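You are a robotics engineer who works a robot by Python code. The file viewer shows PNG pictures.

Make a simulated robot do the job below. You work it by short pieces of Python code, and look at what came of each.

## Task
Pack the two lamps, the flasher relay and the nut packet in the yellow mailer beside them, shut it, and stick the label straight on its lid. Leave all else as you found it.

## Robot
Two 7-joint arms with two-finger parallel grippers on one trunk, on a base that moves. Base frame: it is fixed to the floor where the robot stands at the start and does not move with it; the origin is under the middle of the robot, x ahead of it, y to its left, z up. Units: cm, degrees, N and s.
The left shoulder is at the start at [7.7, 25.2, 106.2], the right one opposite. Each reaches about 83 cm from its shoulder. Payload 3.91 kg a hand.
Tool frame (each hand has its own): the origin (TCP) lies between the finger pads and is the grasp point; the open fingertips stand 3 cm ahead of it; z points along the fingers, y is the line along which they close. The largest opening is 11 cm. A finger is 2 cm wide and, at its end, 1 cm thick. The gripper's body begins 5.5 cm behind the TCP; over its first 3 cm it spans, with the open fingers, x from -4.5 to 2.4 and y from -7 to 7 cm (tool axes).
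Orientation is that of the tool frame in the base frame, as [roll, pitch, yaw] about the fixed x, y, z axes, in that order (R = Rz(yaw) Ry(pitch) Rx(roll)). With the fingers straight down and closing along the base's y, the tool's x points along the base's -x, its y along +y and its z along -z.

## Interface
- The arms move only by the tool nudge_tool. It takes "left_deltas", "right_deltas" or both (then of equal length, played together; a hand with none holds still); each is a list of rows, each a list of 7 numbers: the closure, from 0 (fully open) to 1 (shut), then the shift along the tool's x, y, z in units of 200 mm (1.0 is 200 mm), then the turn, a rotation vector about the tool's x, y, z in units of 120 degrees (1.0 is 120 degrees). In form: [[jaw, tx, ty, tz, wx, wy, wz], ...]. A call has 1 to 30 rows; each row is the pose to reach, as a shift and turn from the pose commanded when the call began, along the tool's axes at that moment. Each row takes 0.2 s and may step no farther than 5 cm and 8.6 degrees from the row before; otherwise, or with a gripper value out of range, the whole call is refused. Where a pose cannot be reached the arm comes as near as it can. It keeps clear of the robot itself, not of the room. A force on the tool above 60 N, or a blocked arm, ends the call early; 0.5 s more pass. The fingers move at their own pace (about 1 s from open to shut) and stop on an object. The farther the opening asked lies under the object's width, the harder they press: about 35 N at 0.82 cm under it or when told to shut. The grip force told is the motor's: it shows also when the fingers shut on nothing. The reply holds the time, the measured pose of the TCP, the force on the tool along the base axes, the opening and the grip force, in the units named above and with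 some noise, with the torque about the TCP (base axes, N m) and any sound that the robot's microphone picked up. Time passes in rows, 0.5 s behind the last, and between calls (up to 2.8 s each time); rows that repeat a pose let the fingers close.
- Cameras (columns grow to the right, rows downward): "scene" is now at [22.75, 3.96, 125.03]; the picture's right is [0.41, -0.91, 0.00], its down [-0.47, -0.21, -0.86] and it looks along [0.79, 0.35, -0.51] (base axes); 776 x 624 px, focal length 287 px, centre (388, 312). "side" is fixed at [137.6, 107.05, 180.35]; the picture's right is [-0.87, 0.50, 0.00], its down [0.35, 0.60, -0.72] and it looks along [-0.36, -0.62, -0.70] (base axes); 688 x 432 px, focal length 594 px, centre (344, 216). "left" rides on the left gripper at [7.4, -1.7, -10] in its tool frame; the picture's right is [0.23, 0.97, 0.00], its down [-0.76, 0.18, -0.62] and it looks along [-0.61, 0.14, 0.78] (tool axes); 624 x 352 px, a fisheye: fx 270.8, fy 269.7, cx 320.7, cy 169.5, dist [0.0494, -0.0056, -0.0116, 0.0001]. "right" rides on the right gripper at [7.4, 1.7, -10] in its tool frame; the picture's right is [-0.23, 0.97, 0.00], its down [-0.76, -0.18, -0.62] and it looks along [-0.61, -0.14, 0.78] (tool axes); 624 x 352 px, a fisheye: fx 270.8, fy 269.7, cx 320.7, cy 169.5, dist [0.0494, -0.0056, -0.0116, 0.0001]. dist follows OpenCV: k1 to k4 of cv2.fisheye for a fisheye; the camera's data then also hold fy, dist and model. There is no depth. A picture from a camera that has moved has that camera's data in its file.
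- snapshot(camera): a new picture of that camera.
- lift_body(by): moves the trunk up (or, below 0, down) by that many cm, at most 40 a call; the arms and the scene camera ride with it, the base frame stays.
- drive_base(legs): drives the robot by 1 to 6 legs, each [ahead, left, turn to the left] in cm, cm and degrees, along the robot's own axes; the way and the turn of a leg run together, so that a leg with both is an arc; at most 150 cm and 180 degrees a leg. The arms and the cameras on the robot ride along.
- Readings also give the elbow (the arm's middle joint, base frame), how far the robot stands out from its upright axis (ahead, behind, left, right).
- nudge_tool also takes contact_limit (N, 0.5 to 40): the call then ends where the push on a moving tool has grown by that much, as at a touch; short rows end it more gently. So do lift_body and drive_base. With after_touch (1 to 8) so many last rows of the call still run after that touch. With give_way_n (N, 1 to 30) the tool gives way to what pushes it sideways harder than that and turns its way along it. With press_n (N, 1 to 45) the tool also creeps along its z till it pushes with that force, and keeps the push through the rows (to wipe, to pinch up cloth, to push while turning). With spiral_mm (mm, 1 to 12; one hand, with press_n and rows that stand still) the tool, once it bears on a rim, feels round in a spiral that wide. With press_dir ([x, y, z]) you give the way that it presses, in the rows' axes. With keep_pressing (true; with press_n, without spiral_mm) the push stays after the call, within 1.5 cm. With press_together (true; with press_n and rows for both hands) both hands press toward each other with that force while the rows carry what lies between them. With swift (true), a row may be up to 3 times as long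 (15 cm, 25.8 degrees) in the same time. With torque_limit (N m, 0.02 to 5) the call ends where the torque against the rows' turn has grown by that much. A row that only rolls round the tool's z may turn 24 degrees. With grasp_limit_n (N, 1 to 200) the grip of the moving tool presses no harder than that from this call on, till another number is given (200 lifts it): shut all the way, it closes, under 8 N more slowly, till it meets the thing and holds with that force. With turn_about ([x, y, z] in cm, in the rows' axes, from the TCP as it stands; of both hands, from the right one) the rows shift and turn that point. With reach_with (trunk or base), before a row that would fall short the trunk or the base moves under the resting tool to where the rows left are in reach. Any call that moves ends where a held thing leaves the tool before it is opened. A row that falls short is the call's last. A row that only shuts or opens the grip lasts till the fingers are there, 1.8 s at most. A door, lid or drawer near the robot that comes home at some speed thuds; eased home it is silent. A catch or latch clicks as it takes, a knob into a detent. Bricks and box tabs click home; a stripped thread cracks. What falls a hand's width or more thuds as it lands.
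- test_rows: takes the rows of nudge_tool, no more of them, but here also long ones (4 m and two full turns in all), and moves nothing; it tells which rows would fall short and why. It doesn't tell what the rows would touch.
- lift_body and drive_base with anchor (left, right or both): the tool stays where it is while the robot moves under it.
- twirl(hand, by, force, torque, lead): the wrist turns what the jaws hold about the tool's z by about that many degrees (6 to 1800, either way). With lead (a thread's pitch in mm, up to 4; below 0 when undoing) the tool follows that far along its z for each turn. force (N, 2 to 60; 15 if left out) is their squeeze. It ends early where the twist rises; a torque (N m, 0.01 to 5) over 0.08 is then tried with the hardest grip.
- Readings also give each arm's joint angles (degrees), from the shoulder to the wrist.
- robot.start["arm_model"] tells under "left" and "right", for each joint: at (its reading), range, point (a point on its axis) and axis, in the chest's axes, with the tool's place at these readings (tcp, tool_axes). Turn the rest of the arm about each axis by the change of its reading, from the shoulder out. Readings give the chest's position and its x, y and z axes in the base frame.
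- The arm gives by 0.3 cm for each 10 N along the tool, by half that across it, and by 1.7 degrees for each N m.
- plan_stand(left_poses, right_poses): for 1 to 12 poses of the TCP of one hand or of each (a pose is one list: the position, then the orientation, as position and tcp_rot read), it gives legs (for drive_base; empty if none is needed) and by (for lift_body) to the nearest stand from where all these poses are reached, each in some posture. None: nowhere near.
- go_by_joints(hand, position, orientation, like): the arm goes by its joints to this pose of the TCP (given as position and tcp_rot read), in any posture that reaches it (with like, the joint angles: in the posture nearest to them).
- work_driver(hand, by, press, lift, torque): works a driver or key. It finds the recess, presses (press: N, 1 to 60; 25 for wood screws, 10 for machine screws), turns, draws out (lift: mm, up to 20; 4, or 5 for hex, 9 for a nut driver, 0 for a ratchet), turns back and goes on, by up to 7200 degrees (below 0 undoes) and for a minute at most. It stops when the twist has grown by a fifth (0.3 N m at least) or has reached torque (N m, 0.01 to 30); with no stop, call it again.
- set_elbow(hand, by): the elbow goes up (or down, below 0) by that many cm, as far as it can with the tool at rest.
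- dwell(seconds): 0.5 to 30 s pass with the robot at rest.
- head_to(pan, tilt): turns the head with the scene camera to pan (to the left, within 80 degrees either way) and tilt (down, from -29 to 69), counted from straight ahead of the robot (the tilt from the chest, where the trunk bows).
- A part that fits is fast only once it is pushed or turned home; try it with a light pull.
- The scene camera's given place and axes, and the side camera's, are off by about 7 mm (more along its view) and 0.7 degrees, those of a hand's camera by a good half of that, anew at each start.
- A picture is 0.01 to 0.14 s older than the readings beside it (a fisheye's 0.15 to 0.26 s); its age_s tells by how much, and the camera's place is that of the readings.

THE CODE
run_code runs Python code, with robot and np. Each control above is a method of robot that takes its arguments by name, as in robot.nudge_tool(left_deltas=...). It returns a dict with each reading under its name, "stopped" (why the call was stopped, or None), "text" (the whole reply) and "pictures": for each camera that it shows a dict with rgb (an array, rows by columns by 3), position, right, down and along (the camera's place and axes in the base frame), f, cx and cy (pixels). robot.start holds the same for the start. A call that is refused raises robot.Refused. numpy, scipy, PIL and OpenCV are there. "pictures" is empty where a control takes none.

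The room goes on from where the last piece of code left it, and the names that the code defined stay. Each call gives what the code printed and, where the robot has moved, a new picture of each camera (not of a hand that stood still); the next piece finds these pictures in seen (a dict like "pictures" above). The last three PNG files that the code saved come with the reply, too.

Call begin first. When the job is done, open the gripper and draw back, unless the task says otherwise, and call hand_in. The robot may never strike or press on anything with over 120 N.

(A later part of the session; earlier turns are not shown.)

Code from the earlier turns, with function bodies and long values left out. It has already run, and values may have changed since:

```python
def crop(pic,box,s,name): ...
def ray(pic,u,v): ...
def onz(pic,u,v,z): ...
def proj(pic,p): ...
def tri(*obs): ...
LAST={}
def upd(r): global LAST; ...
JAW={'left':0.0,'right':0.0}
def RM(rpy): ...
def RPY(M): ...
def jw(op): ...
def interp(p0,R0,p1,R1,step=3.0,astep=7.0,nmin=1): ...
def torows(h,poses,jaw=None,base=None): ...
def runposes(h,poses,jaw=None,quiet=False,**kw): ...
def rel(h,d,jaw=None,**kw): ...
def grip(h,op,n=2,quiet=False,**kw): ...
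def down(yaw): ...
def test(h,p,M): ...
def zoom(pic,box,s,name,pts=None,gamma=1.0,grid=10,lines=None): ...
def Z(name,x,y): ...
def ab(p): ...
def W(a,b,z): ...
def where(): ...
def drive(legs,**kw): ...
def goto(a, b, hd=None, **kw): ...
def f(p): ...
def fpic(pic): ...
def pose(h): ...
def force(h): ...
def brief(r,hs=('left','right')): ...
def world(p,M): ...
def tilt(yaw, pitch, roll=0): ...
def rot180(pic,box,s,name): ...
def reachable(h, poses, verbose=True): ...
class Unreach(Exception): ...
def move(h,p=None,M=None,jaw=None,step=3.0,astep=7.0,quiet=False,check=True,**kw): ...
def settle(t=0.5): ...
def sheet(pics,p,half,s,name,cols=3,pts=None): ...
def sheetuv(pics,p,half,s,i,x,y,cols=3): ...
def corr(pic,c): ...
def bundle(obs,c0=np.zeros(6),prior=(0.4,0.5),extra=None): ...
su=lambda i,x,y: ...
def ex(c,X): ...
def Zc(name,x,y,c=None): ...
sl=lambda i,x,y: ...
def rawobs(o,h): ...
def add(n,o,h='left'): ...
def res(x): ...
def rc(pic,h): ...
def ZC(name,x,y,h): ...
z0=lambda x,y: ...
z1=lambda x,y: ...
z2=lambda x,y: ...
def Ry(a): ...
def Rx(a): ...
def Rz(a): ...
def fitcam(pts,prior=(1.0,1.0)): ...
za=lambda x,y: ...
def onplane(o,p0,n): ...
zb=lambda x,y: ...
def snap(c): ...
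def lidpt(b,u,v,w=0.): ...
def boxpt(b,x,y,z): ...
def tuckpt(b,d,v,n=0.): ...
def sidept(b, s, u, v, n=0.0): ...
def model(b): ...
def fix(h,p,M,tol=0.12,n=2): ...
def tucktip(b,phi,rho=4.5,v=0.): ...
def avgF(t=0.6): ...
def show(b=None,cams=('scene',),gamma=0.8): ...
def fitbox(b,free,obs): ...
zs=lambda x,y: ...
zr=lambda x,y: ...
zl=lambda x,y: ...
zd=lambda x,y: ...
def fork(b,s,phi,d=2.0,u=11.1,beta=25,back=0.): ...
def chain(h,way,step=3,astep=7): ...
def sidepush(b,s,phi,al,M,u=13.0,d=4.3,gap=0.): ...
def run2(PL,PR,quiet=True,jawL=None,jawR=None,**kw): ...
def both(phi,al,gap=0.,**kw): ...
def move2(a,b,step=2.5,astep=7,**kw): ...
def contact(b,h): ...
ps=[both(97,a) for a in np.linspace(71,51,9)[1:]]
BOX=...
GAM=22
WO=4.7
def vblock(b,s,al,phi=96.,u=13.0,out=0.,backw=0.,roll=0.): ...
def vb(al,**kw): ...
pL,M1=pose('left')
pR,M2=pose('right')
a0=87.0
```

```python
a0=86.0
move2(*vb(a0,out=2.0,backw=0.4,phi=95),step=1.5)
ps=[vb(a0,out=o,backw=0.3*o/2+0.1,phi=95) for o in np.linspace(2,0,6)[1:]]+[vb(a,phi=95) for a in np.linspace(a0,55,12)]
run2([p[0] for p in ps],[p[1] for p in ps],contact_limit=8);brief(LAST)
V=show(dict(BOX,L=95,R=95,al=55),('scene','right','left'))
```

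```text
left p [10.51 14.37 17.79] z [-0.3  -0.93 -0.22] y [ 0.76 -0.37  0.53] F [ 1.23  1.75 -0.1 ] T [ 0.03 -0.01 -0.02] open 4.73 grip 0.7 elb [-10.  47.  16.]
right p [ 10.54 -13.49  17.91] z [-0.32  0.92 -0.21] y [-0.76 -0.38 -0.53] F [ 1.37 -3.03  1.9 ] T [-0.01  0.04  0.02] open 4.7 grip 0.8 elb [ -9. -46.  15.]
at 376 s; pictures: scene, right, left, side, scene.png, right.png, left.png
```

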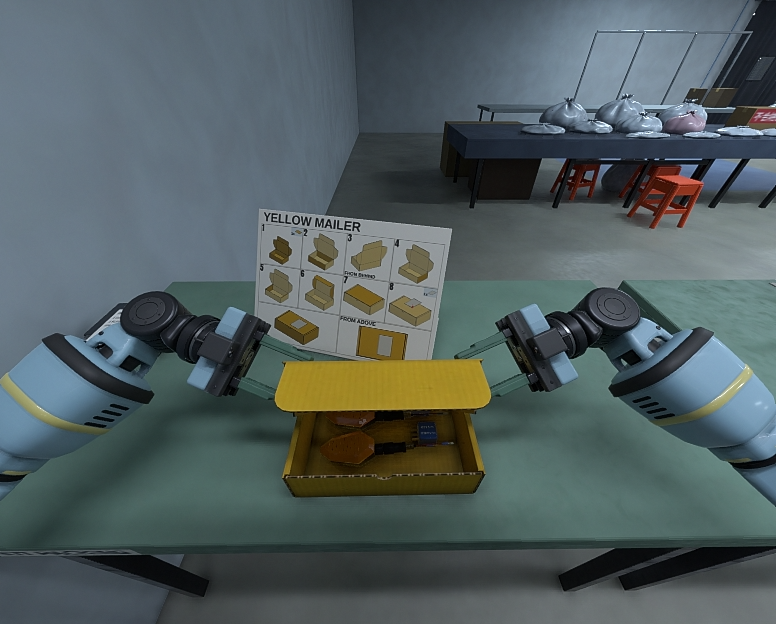

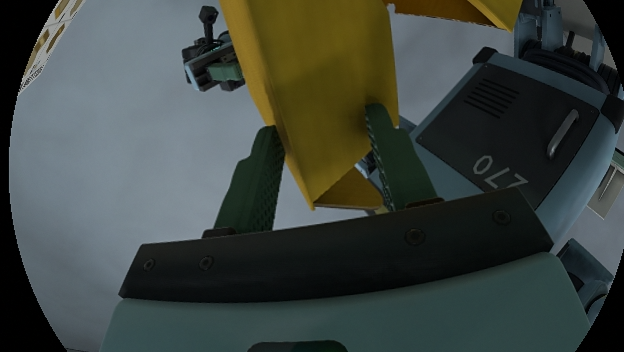

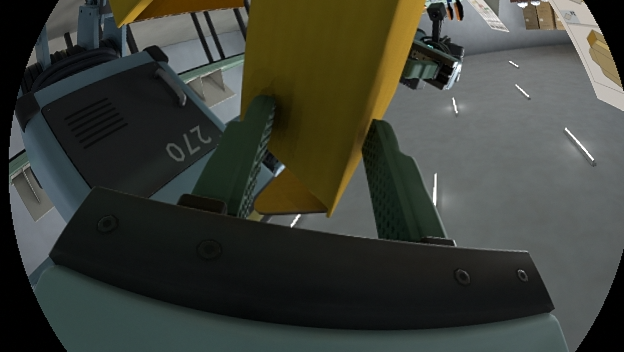

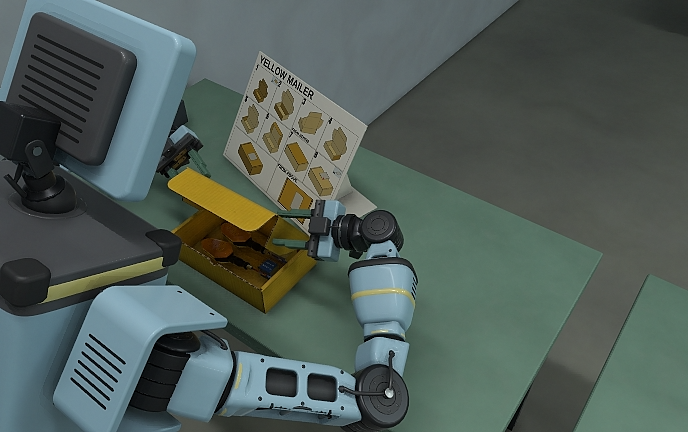

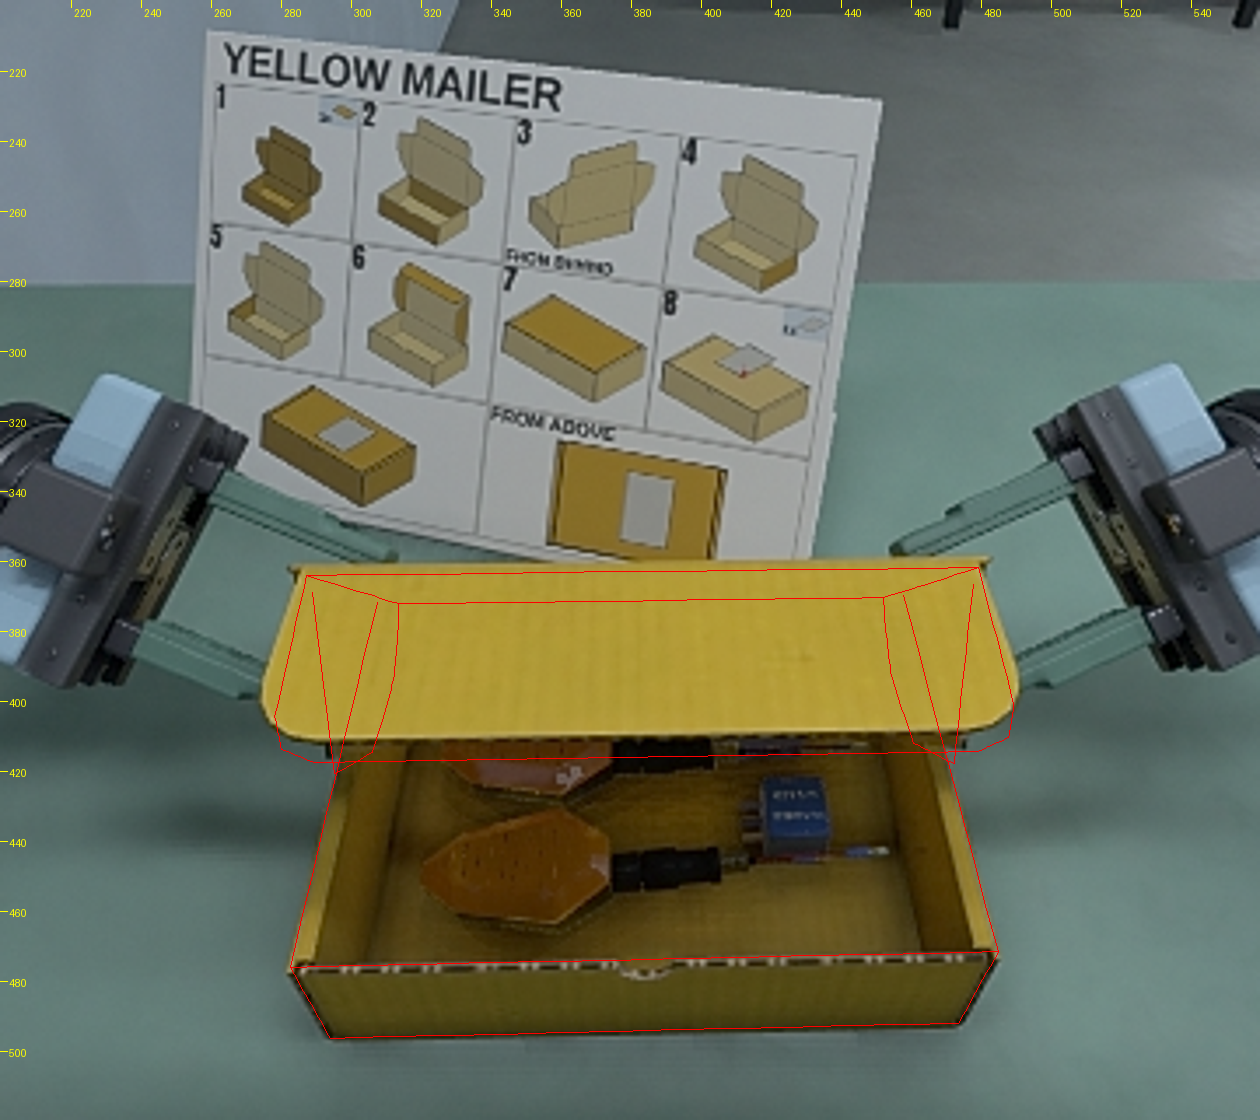

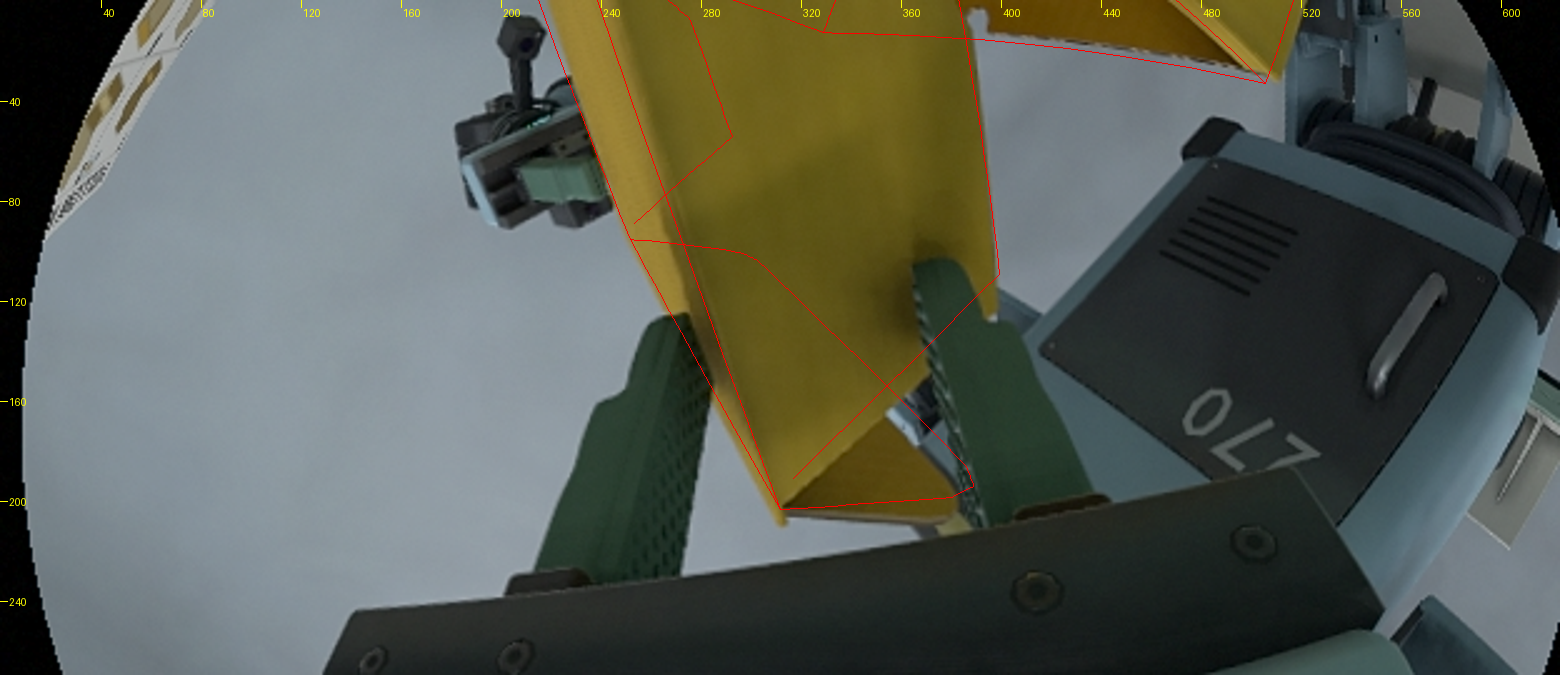

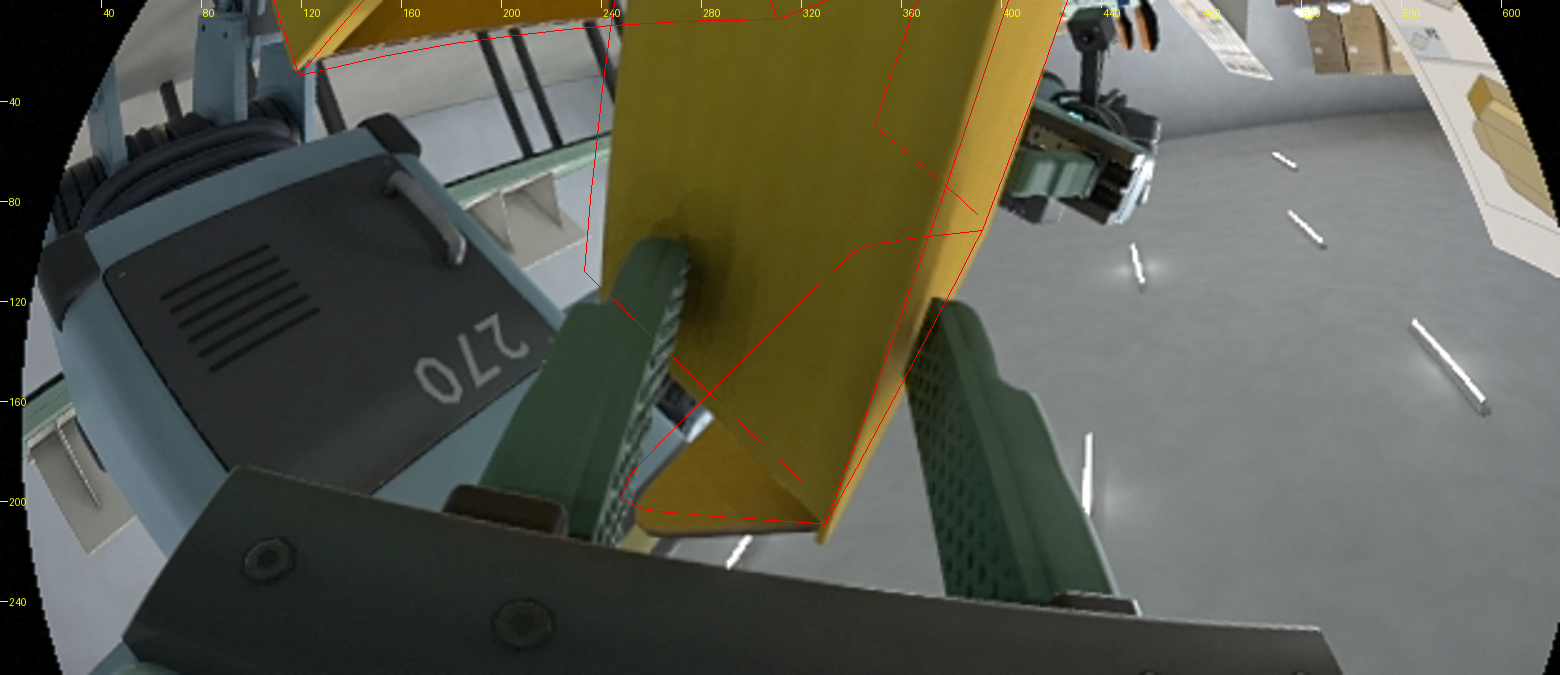

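```python
ps=[vb(a,phi=94) for a in np.linspace(55,41,6)[1:]]
r=run2([p[0] for p in ps],[p[1] for p in ps],contact_limit=8);brief(LAST)
if not r['stopped'] and min(f(LAST['left_elbow'])[2],f(LAST['right_elbow'])[2])>12:
    ps=[vb(a,phi=93) for a in np.linspace(41,28,6)[1:]]
    r=run2([p[0] for p in ps],[p[1] for p in ps],contact_limit=8);brief(LAST)
V=show(dict(BOX,L=93,R=93,al=28,t=57),('scene','right','side'))
```

```text
left p [ 8.18 14.41 15.51] z [-0.24 -0.93 -0.28] y [ 0.61 -0.37  0.7 ] F [1.15 0.36 1.6 ] T [-0.01  0.    0.06] open 4.74 grip 1.0 elb [-12.  48.  15.]
right p [  8.39 -13.62  15.66] z [-0.25  0.93 -0.28] y [-0.6  -0.38 -0.7 ] F [-0.39 -0.37  0.9 ] T [-0.01 -0.    0.04] open 4.7 grip 0.5 elb [-12. -48.  15.]
left p [ 6.64 14.19 13.01] z [-0.17 -0.93 -0.33] y [ 0.44 -0.38  0.81] F [-0.23  1.2   1.2 ] T [-0.01 -0.   -0.05] open 4.72 grip 0.0 elb [-15.  50.  14.]
right p [  6.78 -13.68  12.97] z [-0.18  0.93 -0.33] y [-0.43 -0.38 -0.82] F [-0.46 -0.78  1.4 ] T [ 0.02 -0.01  0.04] open 4.72 grip 0.8 elb [-14. -49.  14.]
at 379 s; pictures: scene, right, left, side, scene.png, right.png, side.png
```

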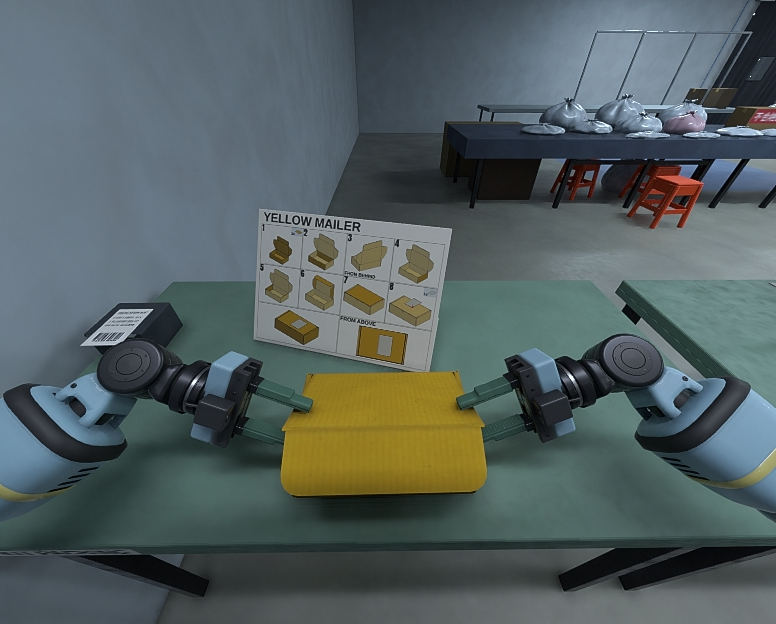

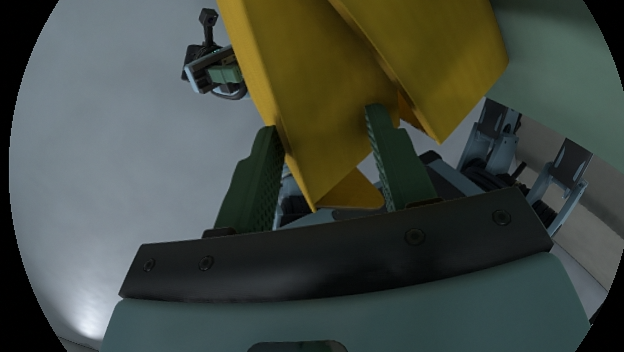

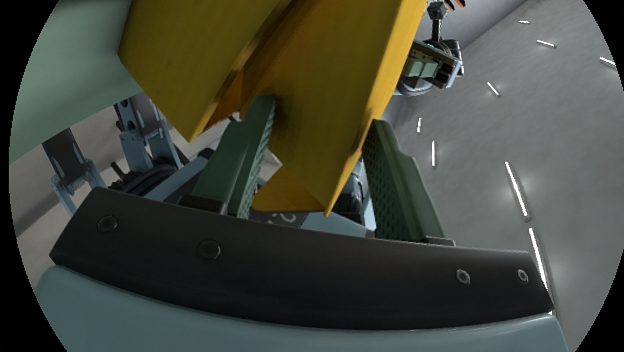

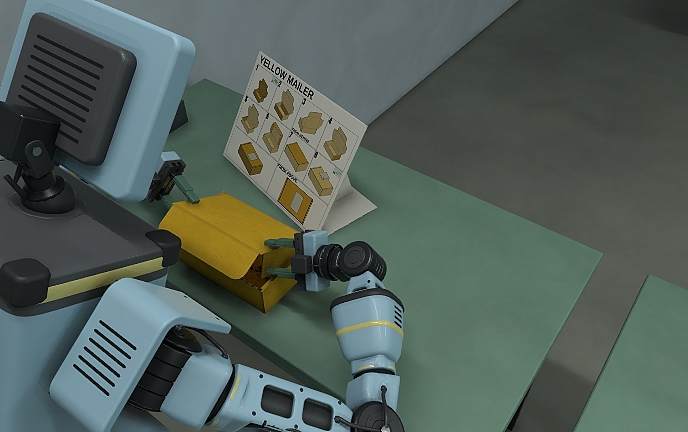

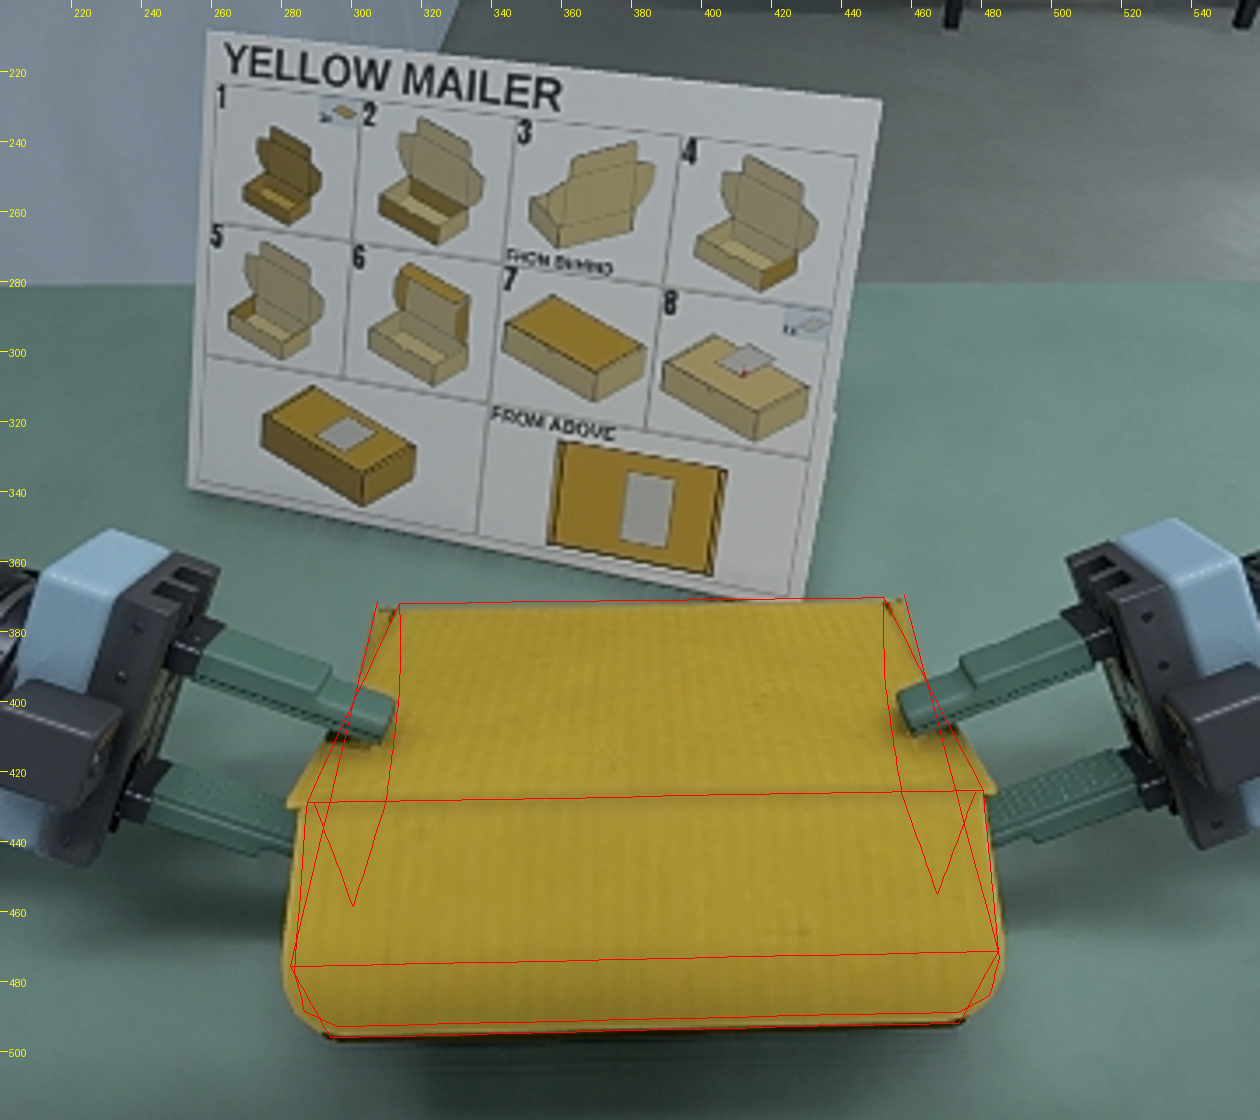

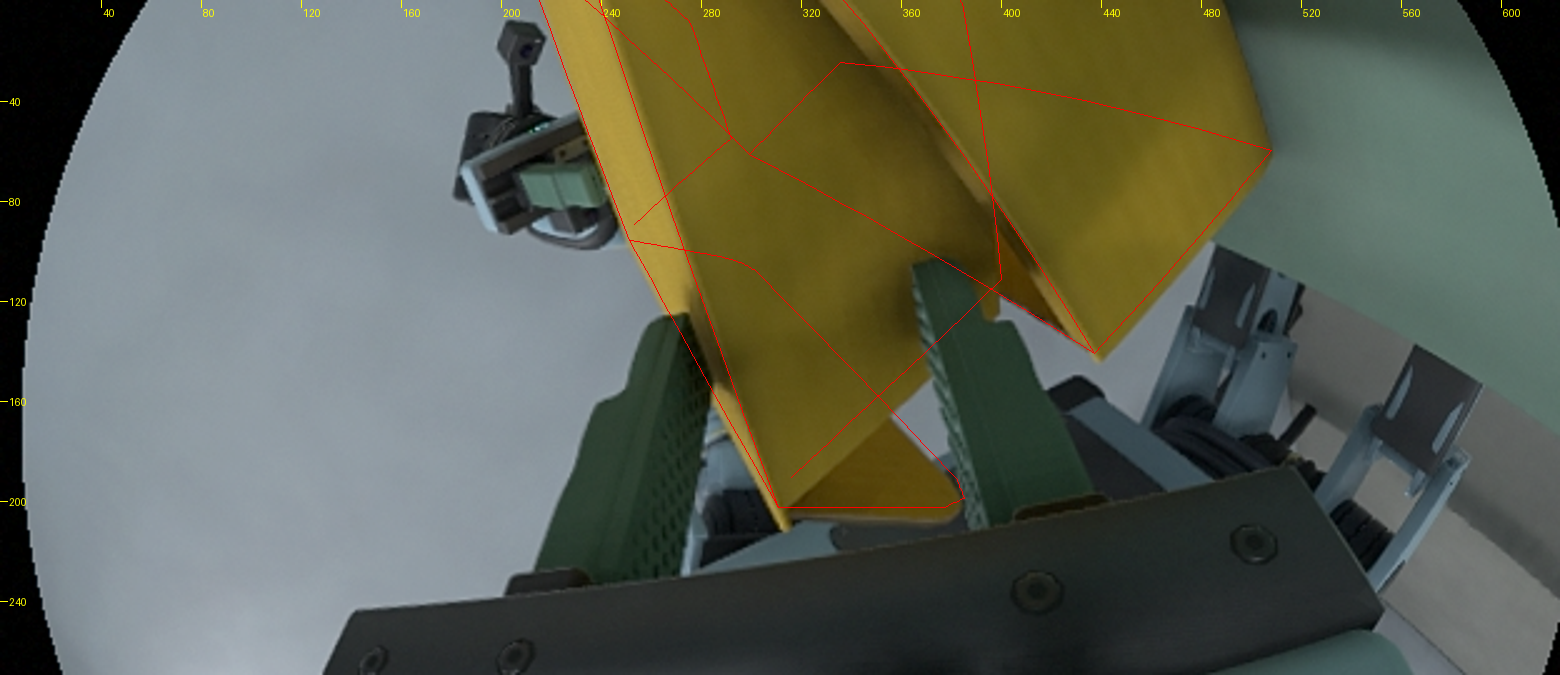

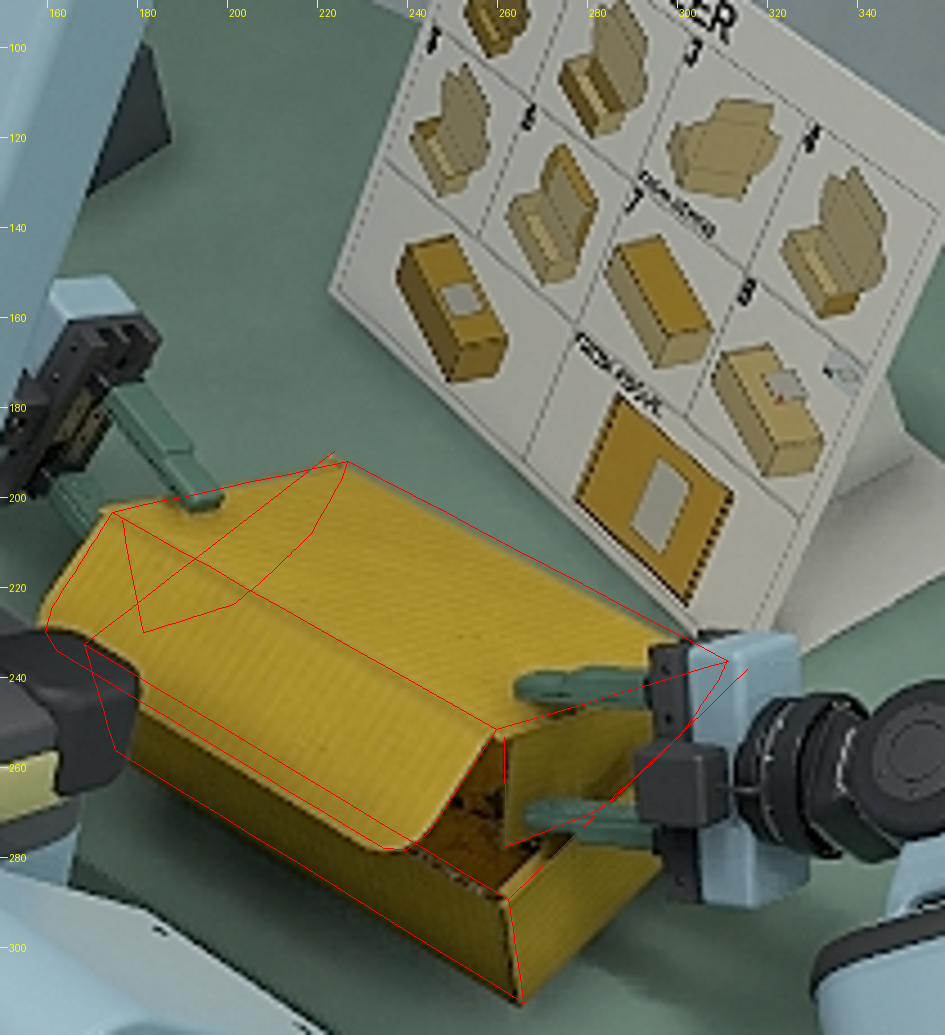

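```python
BOX.update(al=28.,t=56.,L=90.,R=90.)
WF=6.0
def frontV(b,al,phi,d=5.0,v=0.,lift=0.,W=None):
    W=W or WF
    bb=dict(b,al=al,t=phi);o=lidpt(bb,0,0);U=lidpt(bb,1,0)-o;Wv=lidpt(bb,0,0,1)-o
    Bp=tuckpt(bb,d,v,0.15);wB=(Bp-o)@Wv
    th=np.arcsin((wB+0.15)/W);c=U*np.cos(th)+Wv*np.sin(th)   # A -> B
    z=-U*np.sin(th)+Wv*np.cos(th)
    T=Bp-c*W/2;M=np.array([np.cross(c,z),c,z]).T
    return T-(3+lift)*z,M
p,M=pose('right')
way=[vblock(BOX,-1,28,phi=93,out=5.5,backw=0.5),([4,-20,22],Ry(-5)@tilt(90,35)),frontV(BOX,28,56,v=-8,lift=6),frontV(BOX,28,56,lift=3)]
print([w[0] for w in way],way[-1][1])
print(reachable('right',chain('right',way+[frontV(BOX,28,56),frontV(BOX,28,80),frontV(BOX,26,105),frontV(BOX,20,105)])))
runposes('right',chain('right',way[:1],step=1.5))
runposes('right',chain('right',way[1:]),jaw=jw(WF));settle();brief(LAST)
V=show(BOX,('right','left','side'))
```

```text
[array([  7.1 , -19.12,  13.45]), [4, -20, 22], array([-0.58, -7.66, 22.99]), array([ 0.23,  0.35, 20.12])] [[ 0.01 -0.96  0.29]
 [-1.   -0.01  0.  ]
 [-0.   -0.29 -0.96]]
True
right p [  7.03 -18.9   13.41] z [-0.18  0.93 -0.33] y [-0.43 -0.38 -0.82] F [-0.79 -0.3   0.1 ] T [-0.01  0.03  0.02] open 4.69 grip 0.1 elb [-17. -51.  15.]
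right p [ 0.26  0.34 20.07] z [ 0.28  0.01 -0.96] y [-0.96 -0.01 -0.28] F [-0.49 -0.11  0.6 ] T [-0.07 -0.    0.  ] open 5.95 grip 0.0 elb [  3. -29.  37.]
left p [ 6.65 14.25 13.15] z [-0.17 -0.93 -0.33] y [ 0.45 -0.37  0.81] F [0.97 0.44 2.  ] T [ 0.    0.01 -0.03] open 4.73 grip 0.3 elb [-15.  50.  14.]
right p [ 0.25  0.3  20.08] z [ 0.28  0.01 -0.96] y [-0.96 -0.01 -0.28] F [0.34 0.51 0.3 ] T [-0.   -0.03 -0.02] open 5.95 grip 0.1 elb [  3. -30.  37.]
at 385 s; pictures: scene, right, side, right.png, left.png, side.png
```

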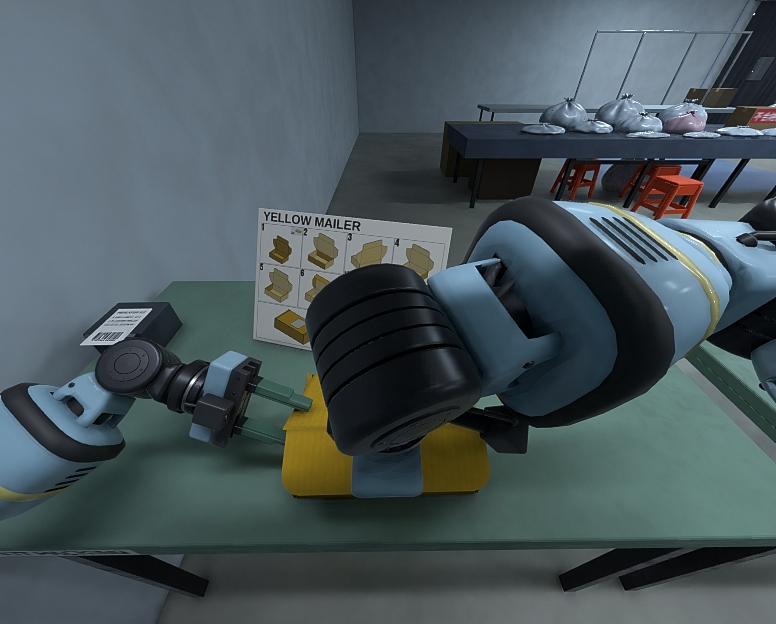

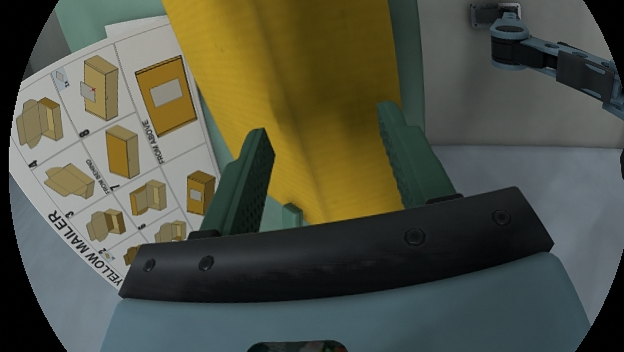

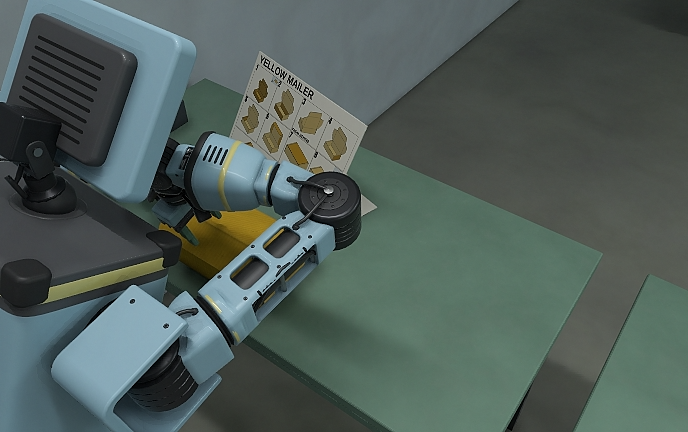

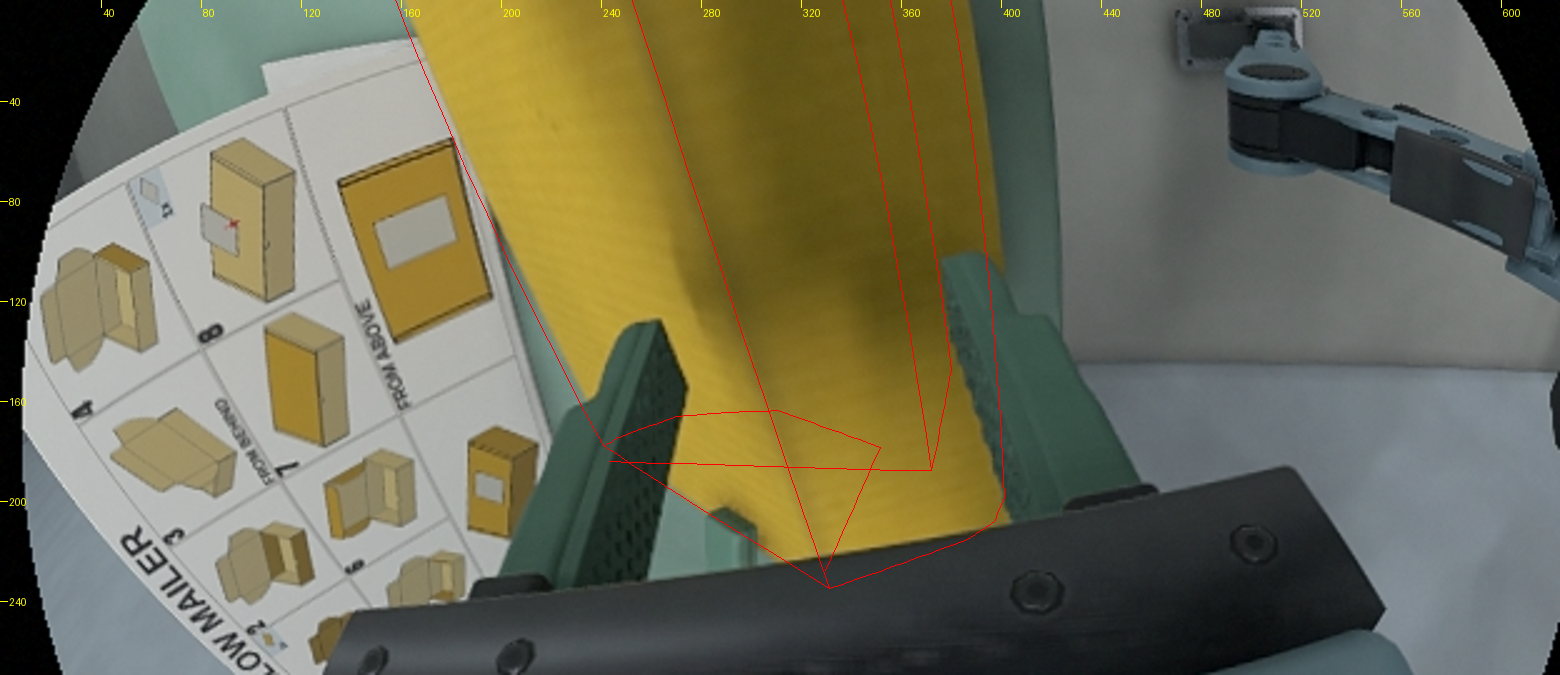

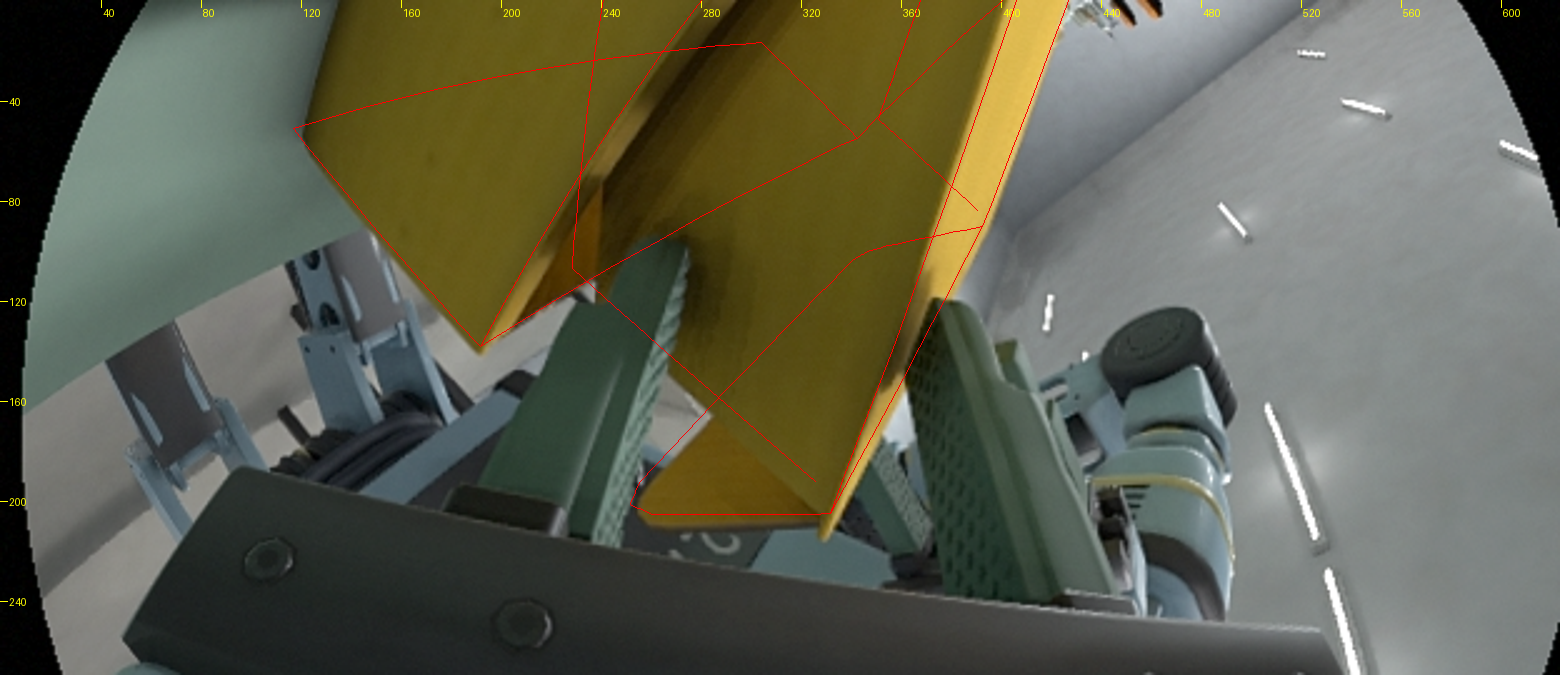

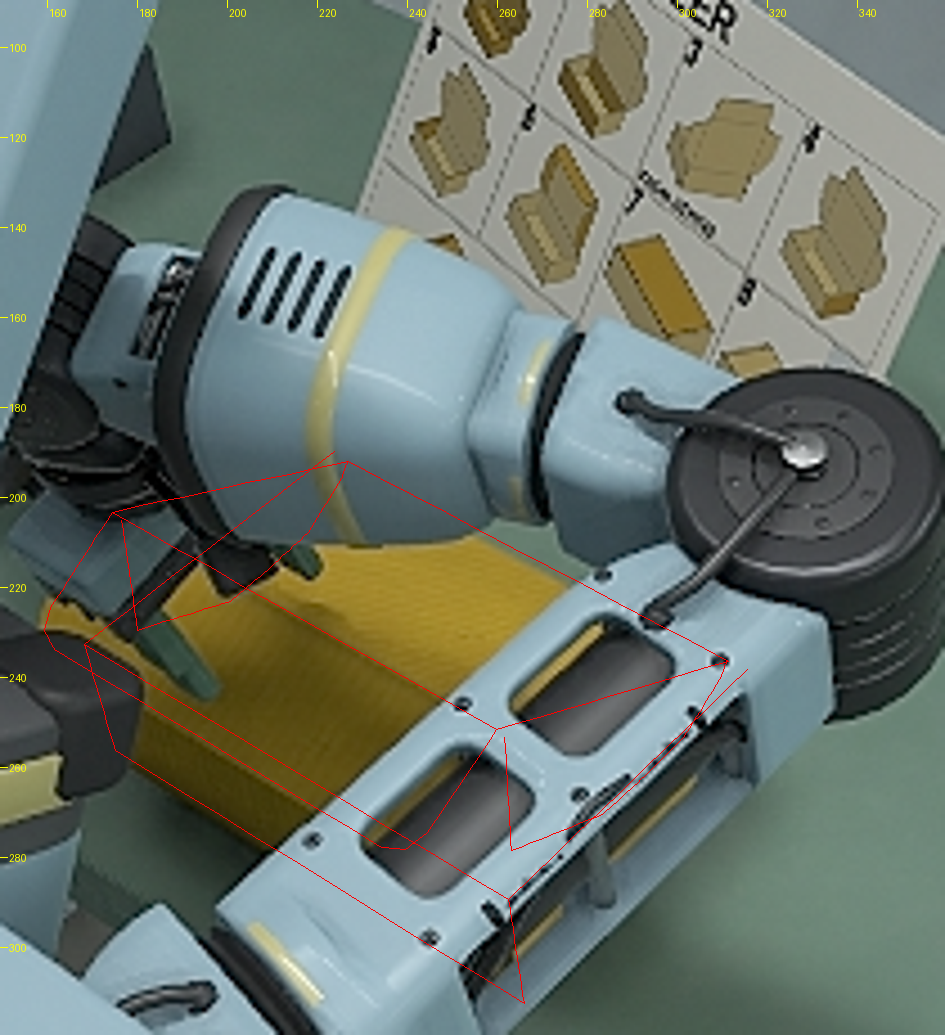

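```python
move('right',*frontV(BOX,28,56,lift=0.15),step=0.5,contact_limit=3);print(*avgF())
Mk=Rz(BOX['yaw'])@down(0)
pk=boxpt(BOX,0.15+1.0,0,7.5)
wayL=[vblock(BOX,1,28,phi=93,out=5.5,backw=0.5),([11,22,21],tilt(-60,35)),([19.5,14,19],tilt(-15,5)),(pk+[0.8,0,9],Mk)]
print(reachable('left',chain('left',wayL+[(pk+[0.8,0,0],Mk)])))
```

```text
right p [ 1.11  0.3  17.51] z [ 0.28 -0.   -0.96] y [-0.96 -0.   -0.28] F [-1.93 -0.88  0.  ] T [-0.02  0.05  0.  ] open 5.96 grip 0.0 elb [  3. -29.  36.]
[ 0.16  0.59 -0.2 ] [-0.13 -0.05  0.7 ] [ 0.04  0.04 -0.02] [-0.01  0.04 -0.01]
True
at 388 s; pictures: scene, right, side
```

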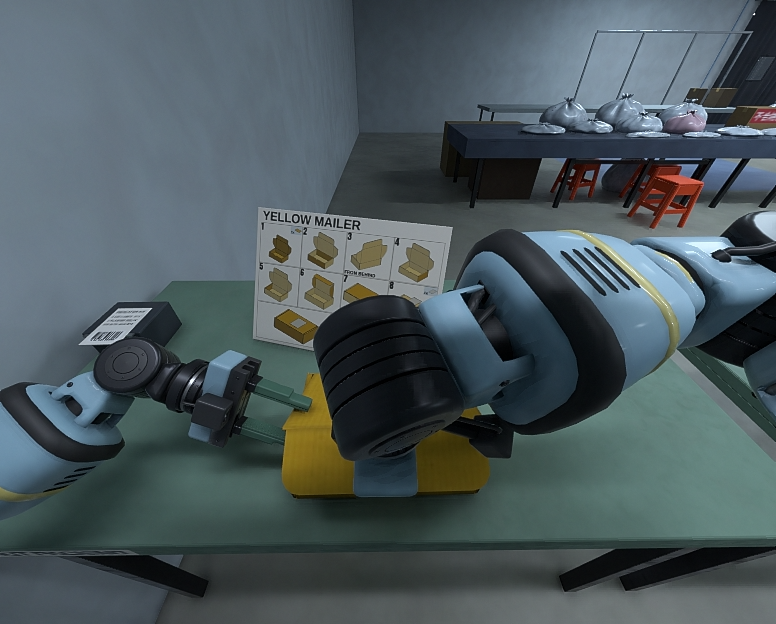

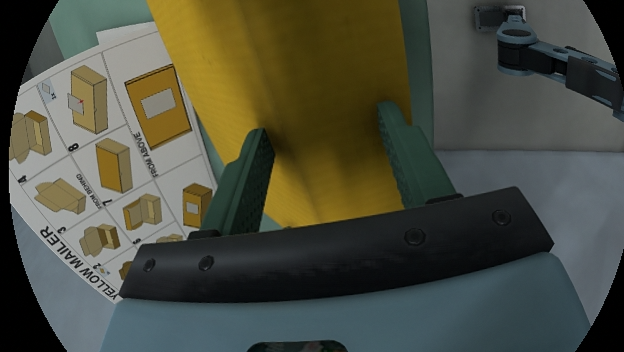

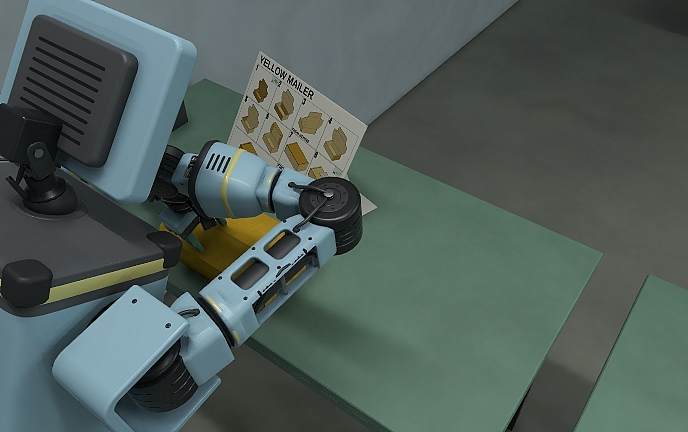

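```python
runposes('left',chain('left',wayL[:1],step=1.5))
runposes('left',chain('left',wayL[1:]),jaw=jw(9));settle();brief(LAST)
V=show(BOX,('left','scene'))
```

```text
left p [ 6.79 19.95 13.2 ] z [-0.17 -0.93 -0.33] y [ 0.43 -0.37  0.82] F [0.21 1.44 0.3 ] T [ 0.01 -0.02  0.03] open 4.71 grip 0.1 elb [-17.  52.  16.]
left p [20.71  0.35 16.7 ] z [-0.   -0.01 -1.  ] y [-0.01  1.   -0.01] F [-0.27  0.12 -0.1 ] T [-0.01 -0.02  0.02] open 8.97 grip 0.0 elb [ 4. 26. 30.]
left p [20.7   0.34 16.69] z [ 0.   -0.01 -1.  ] y [-0.01  1.   -0.01] F [ 0.41 -0.3   0.3 ] T [-0.01 -0.    0.05] open 8.97 grip 0.2 elb [ 4. 26. 30.]
right p [ 1.22  0.29 17.45] z [ 0.28 -0.   -0.96] y [-0.96 -0.   -0.28] F [0.06 0.63 1.1 ] T [-0.01  0.04 -0.01] open 5.95 grip 0.5 elb [  3. -30.  36.]
at 395 s; pictures: scene, left, side, left.png, scene.png
```

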